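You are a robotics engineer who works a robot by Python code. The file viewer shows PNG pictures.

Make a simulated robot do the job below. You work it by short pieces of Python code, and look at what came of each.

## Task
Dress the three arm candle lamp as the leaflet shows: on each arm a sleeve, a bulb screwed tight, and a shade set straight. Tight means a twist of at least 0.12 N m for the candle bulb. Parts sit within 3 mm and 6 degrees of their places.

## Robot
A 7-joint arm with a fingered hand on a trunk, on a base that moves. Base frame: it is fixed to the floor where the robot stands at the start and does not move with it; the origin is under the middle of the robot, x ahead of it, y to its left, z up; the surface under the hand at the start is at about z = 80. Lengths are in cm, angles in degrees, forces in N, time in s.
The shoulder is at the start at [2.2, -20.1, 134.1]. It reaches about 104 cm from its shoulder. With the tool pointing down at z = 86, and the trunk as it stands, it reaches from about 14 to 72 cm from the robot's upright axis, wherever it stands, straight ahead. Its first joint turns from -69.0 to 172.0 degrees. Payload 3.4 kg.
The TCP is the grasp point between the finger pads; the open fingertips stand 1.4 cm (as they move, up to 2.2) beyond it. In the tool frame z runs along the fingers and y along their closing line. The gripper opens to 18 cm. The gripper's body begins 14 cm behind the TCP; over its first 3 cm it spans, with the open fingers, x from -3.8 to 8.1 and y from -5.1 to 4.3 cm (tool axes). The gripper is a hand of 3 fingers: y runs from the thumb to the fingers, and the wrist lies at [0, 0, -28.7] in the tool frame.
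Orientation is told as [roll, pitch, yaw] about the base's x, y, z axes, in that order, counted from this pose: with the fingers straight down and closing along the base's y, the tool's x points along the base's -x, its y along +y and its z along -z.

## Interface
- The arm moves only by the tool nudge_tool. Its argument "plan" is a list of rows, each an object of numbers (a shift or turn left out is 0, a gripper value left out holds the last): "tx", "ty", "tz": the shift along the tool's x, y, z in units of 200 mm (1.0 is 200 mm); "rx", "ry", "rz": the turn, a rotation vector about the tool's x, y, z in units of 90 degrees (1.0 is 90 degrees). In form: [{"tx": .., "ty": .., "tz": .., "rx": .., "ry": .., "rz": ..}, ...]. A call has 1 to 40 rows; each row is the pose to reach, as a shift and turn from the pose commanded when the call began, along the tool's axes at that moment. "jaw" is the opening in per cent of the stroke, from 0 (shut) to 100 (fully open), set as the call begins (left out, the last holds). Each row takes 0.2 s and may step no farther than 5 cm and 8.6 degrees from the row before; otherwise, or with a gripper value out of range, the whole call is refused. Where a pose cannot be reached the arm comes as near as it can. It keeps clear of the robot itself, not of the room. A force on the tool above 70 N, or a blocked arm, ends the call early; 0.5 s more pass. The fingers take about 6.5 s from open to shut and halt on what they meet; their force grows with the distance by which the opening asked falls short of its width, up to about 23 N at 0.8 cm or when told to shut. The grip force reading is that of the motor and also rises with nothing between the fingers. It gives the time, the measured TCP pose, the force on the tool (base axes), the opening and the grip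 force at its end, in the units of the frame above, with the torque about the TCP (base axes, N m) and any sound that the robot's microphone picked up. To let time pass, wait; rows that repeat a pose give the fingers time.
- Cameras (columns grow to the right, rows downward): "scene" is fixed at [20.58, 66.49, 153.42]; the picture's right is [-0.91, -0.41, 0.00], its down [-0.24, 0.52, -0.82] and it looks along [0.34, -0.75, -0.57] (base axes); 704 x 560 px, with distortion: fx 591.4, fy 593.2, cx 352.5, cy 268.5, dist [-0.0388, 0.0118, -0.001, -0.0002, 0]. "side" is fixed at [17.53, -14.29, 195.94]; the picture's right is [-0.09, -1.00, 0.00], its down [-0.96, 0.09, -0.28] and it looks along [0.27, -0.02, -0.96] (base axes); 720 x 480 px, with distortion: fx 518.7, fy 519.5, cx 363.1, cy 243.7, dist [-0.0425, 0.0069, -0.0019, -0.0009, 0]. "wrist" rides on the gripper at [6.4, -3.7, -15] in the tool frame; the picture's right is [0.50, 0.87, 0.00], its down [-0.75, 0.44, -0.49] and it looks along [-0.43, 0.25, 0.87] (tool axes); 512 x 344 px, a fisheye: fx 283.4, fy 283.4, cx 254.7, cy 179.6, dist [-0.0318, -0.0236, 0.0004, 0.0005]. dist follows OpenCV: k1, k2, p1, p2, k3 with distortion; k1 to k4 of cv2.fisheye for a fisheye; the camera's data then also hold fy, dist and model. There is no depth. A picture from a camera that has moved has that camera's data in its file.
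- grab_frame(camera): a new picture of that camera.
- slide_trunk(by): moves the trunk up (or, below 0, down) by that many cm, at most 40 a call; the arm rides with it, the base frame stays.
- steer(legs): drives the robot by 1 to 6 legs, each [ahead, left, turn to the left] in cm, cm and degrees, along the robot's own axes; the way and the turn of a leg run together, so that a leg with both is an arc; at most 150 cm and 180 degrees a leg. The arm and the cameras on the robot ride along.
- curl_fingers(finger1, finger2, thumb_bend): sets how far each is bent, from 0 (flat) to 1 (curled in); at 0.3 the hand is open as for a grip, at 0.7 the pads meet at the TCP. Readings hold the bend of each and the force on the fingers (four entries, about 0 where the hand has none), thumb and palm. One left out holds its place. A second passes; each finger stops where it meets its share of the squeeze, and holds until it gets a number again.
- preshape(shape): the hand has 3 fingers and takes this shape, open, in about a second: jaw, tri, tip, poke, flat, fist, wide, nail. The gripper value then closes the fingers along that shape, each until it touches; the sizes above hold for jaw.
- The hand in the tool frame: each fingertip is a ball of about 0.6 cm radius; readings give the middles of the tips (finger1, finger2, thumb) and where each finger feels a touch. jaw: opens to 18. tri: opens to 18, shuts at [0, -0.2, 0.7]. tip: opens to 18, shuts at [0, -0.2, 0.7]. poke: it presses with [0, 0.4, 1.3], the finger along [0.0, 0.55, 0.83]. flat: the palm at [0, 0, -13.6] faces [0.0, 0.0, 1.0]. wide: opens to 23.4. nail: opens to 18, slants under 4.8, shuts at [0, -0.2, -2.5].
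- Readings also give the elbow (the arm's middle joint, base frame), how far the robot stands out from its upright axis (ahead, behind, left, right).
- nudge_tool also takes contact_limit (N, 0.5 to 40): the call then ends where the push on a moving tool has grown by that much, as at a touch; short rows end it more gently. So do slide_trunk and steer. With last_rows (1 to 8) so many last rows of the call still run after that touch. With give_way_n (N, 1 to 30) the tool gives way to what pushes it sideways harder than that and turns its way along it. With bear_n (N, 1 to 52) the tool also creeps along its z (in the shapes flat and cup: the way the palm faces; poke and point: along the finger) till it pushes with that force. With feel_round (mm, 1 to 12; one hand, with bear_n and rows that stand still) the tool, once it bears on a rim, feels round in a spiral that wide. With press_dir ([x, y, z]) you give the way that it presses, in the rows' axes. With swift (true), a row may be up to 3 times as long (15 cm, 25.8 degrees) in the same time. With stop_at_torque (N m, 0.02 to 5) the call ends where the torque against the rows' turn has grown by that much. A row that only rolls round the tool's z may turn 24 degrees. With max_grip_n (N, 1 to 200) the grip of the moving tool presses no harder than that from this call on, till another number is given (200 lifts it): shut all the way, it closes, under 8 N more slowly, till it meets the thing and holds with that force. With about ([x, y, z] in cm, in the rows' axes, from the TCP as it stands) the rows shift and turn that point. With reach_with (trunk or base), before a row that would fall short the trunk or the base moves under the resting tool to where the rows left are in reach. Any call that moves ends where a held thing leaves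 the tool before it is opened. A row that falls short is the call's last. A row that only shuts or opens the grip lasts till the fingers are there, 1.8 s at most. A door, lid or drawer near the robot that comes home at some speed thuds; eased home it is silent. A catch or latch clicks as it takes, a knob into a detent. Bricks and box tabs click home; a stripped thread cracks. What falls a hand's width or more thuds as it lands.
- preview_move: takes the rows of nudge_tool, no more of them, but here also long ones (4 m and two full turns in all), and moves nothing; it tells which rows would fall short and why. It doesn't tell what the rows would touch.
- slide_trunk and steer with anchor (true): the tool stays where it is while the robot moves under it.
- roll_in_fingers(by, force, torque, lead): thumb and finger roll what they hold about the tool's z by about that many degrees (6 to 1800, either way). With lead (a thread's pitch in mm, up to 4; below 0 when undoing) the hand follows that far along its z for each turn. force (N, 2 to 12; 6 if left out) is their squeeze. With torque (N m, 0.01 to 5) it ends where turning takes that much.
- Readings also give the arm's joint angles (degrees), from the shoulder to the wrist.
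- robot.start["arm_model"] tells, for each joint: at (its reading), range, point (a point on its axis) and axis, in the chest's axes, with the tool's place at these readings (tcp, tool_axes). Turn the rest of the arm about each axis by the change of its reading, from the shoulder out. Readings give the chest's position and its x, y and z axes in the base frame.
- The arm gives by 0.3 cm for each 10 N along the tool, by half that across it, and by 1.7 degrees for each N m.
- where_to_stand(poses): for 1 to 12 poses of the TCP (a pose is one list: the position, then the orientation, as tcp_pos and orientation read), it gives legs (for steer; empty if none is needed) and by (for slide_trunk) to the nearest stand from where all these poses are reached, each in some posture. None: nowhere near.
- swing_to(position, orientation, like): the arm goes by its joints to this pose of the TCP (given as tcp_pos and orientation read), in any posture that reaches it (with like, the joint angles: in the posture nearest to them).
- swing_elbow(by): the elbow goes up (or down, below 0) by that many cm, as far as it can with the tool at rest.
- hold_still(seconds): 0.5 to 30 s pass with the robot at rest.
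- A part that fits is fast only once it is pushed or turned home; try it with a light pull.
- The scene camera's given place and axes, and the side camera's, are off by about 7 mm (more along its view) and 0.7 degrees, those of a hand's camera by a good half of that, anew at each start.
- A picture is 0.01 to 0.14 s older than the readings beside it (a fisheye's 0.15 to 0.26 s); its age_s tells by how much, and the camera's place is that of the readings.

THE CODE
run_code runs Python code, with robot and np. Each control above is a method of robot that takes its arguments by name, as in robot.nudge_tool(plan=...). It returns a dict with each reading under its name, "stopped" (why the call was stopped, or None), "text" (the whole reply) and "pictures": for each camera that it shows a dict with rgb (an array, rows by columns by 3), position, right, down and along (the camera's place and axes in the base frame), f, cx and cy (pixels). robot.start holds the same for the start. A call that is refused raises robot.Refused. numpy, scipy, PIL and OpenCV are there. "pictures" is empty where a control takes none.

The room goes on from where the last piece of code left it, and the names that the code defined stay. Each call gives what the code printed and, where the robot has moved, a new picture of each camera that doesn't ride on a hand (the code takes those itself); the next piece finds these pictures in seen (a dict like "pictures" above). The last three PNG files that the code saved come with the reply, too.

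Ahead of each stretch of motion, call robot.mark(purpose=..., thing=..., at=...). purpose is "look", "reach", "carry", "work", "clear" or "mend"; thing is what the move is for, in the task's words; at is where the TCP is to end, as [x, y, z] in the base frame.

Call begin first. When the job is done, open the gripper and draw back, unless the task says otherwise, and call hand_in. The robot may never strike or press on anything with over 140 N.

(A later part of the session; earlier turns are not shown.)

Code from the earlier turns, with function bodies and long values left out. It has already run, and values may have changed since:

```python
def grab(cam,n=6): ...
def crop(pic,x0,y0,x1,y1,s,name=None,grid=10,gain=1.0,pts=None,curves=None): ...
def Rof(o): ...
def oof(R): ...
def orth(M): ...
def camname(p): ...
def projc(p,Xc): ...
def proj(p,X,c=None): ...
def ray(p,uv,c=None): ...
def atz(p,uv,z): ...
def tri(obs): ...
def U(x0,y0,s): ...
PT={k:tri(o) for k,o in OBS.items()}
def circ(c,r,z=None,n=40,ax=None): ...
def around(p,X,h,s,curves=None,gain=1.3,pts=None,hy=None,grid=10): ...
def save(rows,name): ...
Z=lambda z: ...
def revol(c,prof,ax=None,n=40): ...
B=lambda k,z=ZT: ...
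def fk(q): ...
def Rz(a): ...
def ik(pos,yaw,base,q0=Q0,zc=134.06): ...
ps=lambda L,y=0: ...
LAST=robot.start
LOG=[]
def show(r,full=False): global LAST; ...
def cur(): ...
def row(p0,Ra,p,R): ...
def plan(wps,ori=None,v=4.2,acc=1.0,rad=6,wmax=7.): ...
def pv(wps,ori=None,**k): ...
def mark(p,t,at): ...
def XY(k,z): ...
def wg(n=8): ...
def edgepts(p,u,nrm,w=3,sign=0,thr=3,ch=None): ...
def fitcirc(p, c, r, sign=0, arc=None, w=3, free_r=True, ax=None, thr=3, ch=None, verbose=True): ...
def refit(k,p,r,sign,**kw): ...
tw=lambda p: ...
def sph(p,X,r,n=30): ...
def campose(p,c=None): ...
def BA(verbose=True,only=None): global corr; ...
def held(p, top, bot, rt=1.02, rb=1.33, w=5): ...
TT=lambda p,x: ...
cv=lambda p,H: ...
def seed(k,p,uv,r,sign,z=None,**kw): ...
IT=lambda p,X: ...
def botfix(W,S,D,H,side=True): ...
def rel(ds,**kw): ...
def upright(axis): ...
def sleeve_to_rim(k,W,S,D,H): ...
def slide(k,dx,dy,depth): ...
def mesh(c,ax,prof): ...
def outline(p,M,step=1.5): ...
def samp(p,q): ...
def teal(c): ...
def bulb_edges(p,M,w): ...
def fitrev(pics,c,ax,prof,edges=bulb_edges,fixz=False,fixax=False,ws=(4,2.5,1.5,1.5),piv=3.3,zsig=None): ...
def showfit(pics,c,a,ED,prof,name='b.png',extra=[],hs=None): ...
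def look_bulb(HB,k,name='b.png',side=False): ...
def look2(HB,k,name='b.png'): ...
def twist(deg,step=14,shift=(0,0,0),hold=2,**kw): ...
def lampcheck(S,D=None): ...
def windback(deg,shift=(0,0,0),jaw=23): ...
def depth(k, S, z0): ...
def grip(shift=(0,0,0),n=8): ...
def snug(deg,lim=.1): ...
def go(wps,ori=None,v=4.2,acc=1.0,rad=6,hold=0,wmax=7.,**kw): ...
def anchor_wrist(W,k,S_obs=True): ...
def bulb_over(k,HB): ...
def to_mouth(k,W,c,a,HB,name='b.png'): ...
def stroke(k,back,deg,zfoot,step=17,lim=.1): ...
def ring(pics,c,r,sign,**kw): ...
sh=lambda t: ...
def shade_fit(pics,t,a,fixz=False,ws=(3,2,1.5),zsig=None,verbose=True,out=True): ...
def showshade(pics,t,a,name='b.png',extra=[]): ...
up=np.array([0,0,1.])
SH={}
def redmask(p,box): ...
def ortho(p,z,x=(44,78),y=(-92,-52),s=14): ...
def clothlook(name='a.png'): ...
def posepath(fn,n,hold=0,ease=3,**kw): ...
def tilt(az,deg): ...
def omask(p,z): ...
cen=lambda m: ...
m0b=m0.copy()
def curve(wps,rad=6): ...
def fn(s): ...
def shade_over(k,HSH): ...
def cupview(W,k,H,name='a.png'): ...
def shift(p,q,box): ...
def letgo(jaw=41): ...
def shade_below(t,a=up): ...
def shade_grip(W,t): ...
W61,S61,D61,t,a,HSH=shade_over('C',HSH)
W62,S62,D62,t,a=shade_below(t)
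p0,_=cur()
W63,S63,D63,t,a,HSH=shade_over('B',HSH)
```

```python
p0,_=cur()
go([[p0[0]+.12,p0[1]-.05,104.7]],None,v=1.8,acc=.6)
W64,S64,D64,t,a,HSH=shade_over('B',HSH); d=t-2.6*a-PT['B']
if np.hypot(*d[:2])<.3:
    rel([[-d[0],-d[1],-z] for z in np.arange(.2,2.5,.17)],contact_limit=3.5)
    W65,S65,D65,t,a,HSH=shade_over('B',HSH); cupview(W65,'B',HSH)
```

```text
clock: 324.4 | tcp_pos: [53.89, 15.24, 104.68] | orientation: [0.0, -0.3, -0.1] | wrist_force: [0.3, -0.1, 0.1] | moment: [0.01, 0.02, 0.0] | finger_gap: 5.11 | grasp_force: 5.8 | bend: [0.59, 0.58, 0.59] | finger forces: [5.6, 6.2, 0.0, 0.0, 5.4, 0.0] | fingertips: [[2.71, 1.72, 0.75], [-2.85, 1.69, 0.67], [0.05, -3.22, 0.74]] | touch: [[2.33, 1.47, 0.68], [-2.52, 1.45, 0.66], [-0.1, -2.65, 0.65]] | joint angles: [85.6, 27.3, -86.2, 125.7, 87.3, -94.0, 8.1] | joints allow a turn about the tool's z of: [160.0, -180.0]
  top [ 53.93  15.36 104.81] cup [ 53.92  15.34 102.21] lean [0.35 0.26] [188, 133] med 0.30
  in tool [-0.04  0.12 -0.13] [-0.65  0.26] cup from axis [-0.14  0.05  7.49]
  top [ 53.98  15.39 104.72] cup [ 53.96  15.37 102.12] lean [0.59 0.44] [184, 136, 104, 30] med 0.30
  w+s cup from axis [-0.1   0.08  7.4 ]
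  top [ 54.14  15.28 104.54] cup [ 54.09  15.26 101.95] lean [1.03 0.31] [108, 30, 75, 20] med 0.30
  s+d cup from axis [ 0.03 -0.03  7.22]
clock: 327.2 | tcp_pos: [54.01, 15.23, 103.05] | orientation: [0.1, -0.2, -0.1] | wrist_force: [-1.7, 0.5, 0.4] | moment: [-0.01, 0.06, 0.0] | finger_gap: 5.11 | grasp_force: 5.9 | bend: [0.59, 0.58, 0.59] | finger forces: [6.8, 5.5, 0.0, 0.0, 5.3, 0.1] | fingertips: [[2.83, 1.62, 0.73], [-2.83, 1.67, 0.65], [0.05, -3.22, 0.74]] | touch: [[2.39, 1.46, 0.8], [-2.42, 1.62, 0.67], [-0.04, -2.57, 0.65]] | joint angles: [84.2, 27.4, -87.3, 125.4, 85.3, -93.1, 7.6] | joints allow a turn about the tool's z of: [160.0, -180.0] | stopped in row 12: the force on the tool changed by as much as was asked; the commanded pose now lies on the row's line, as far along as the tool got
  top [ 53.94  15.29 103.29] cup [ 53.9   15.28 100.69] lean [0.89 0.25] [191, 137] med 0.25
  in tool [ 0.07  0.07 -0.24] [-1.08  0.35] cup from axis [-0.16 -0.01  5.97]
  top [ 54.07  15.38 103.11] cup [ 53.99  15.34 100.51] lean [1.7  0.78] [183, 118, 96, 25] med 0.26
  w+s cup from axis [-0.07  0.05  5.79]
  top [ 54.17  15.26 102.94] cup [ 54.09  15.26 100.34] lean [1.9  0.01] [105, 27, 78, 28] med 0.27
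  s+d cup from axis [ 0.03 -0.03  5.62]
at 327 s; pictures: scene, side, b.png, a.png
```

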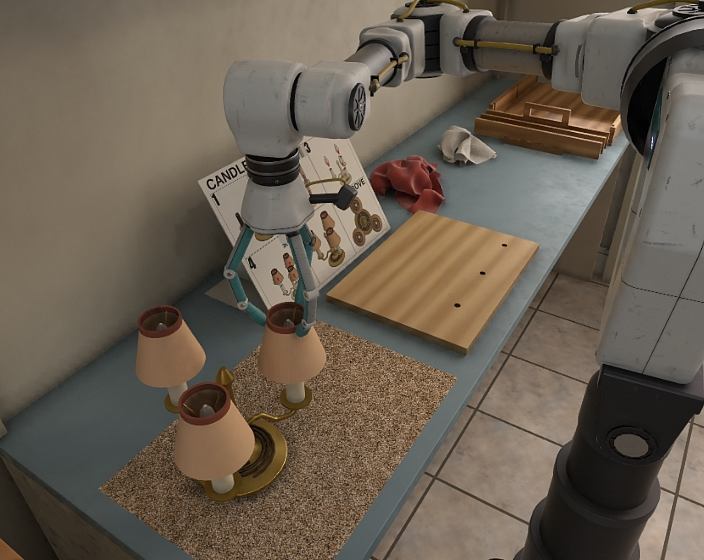

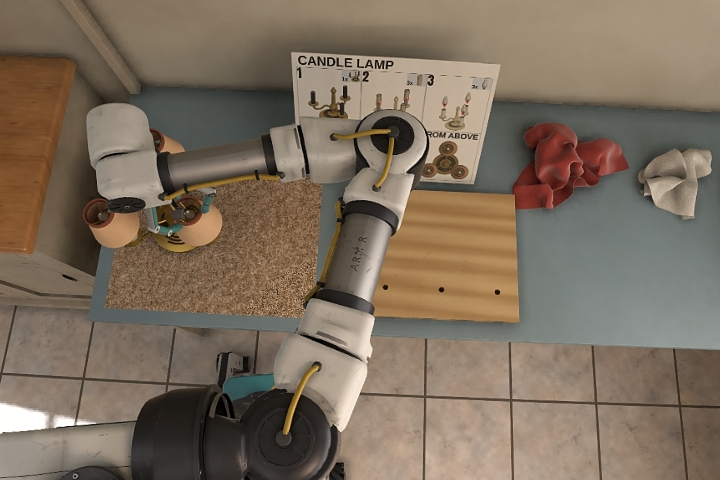

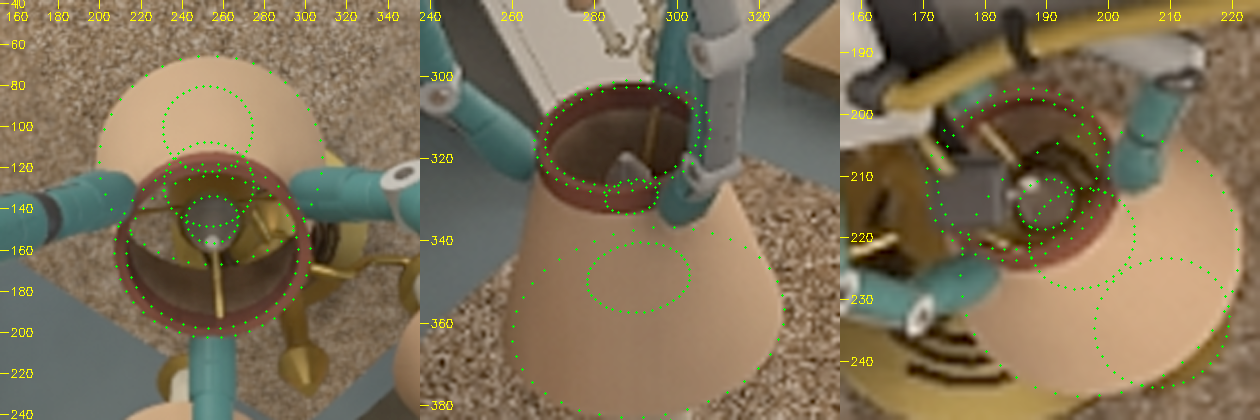

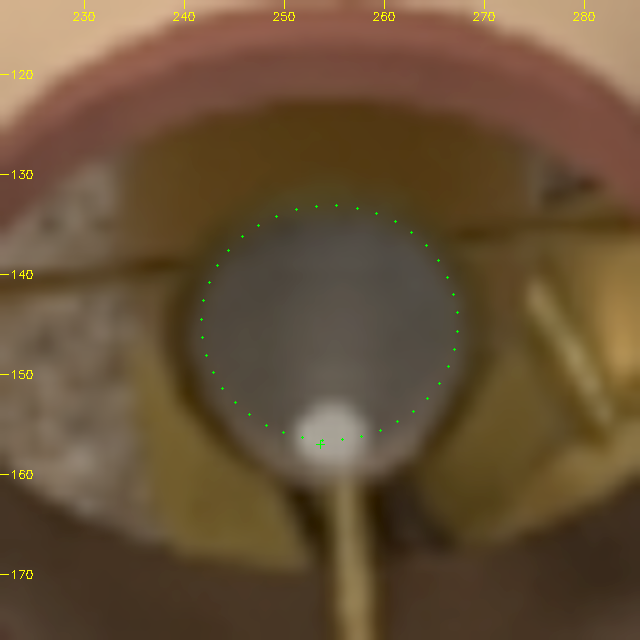

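```python
mark('clear','shade',[53,-12,113])
letgo()
assert LAST['finger_gap']>6.5
go([XY('B',113),[53,-12,113]],[0,0,0],v=4,acc=.9,rad=4,jaw=60)
W66=wg(); S66=grab('scene',4); D66=grab('side',4)
for k in 'ABC':
    tk,ak=shade_fit([S66,D66],PT[k]+Z(8.3),up); print(k,tk-PT[k])
lampcheck(S66)
i1,m1=omask(D66,82.7); print('cloth',cen(m0b),cen(m1))
crop(S66,120,285,345,515,4.5,'a.png',gain=1.3,curves=[proj(S66,circ(PT[k]-Z(7),1.35,n=24)) for k in 'ABC']);
print([l['text'] for l in LOG if 'sound' in l['text'] or 'heard' in l['text']])
```

```text
clock: 328.4 | tcp_pos: [54.29, 15.27, 103.14] | orientation: [0.1, -0.4, -0.1] | wrist_force: [0.3, 0.2, -0.4] | mean force: [-0.36, -0.16, 0.28] | moment: [0.01, -0.01, -0.01] | finger_gap: 7.3 | grasp_force: 0.1 | bend: [0.54, 0.54, 0.54] | finger forces: [0.0, 0.0, 0.1, 0.0, 0.0, 0.0] | fingertips: [[3.82, 2.13, 0.75], [-3.73, 2.09, 0.68], [0.02, -4.32, 0.71]] | joint angles: [84.3, 27.3, -87.3, 125.3, 85.2, -93.2, 7.6] | joints allow a turn about the tool's z of: [160.0, -180.0]
clock: 331.5 | tcp_pos: [53.07, -12.07, 113.1] | orientation: [0.2, 0.2, -0.2] | wrist_force: [0.0, -0.4, -0.8] | moment: [0.0, 0.02, 0.03] | finger_gap: 10.71 | grasp_force: 0.0 | bend: [0.46, 0.46, 0.46] | finger forces: [0.0, 0.0, 0.0, 0.0, 0.0, 0.0] | fingertips: [[5.14, 2.95, 0.81], [-5.18, 2.96, 0.7], [-0.02, -6.03, 0.7]] | joint angles: [89.4, 66.8, -73.5, 134.6, 100.9, -101.4, -21.3] | joints allow a turn about the tool's z of: [190.0, -150.0]
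  top [ 69.25  22.79 102.97] cup [ 69.21  22.8  100.37] lean [ 0.92 -0.27] [141, 63, 100, 49] med 0.35
A [-0.01 -0.02  8.27]
  top [ 54.08  15.29 102.98] cup [ 54.03  15.28 100.38] lean [1.05 0.27] [118, 44, 87, 41] med 0.29
B [ 0.02 -0.01  8.25]
  top [ 55.18  32.23 103.  ] cup [ 55.12  32.23 100.4 ] lean [ 1.2 -0.2] [141, 82, 94, 52] med 0.36
C [0.03 0.   8.28]
lamp shift px [([0.1, -0.8], 0.84), ([-0.3, 0.9], 0.9), ([-0.8, 1.8], 0.68), ([-0.1, -0.1], 0.99)]
cloth (np.float64(64.27987382674257), np.float64(-70.801330973996), np.float64(259.96)) (np.float64(66.3129023846087), np.float64(-68.65037232347231), np.float64(345.13))
[]
at 332 s; pictures: scene, side, a.png
```

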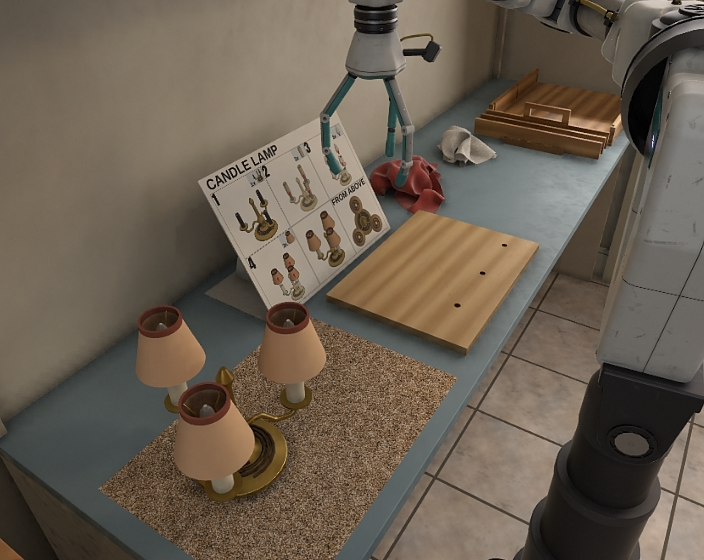

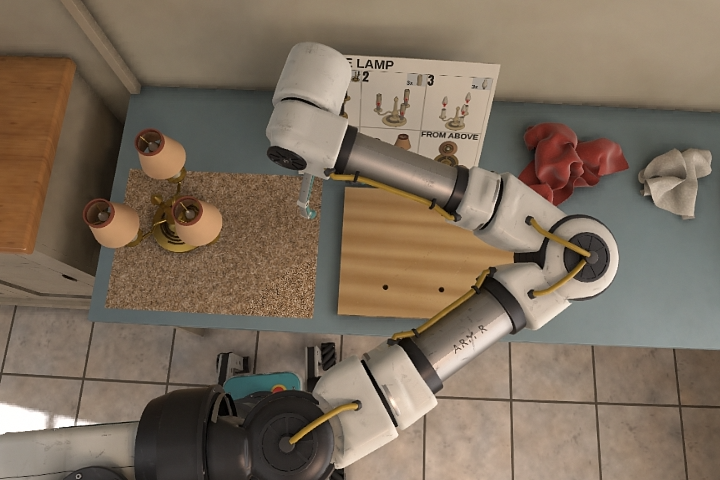

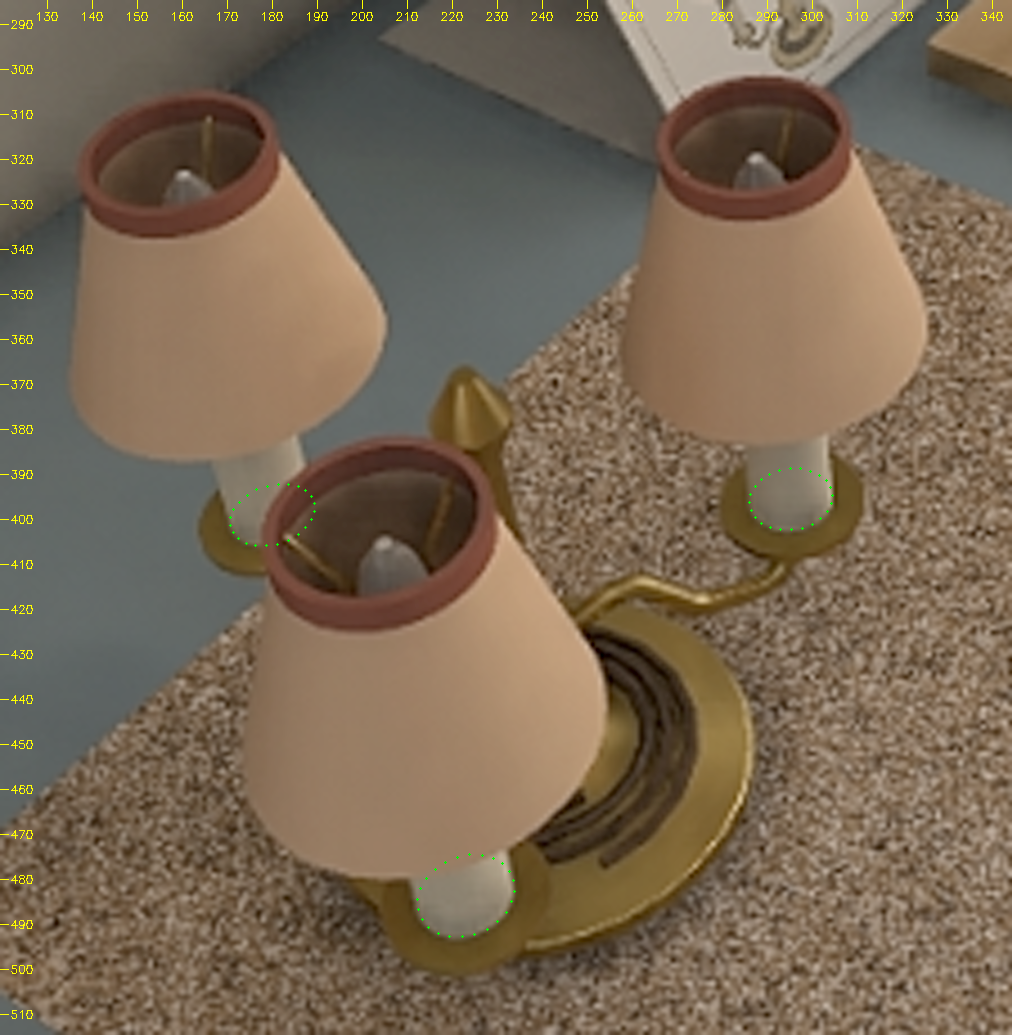

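Request:
hand_in()

```text
Handed in.
```

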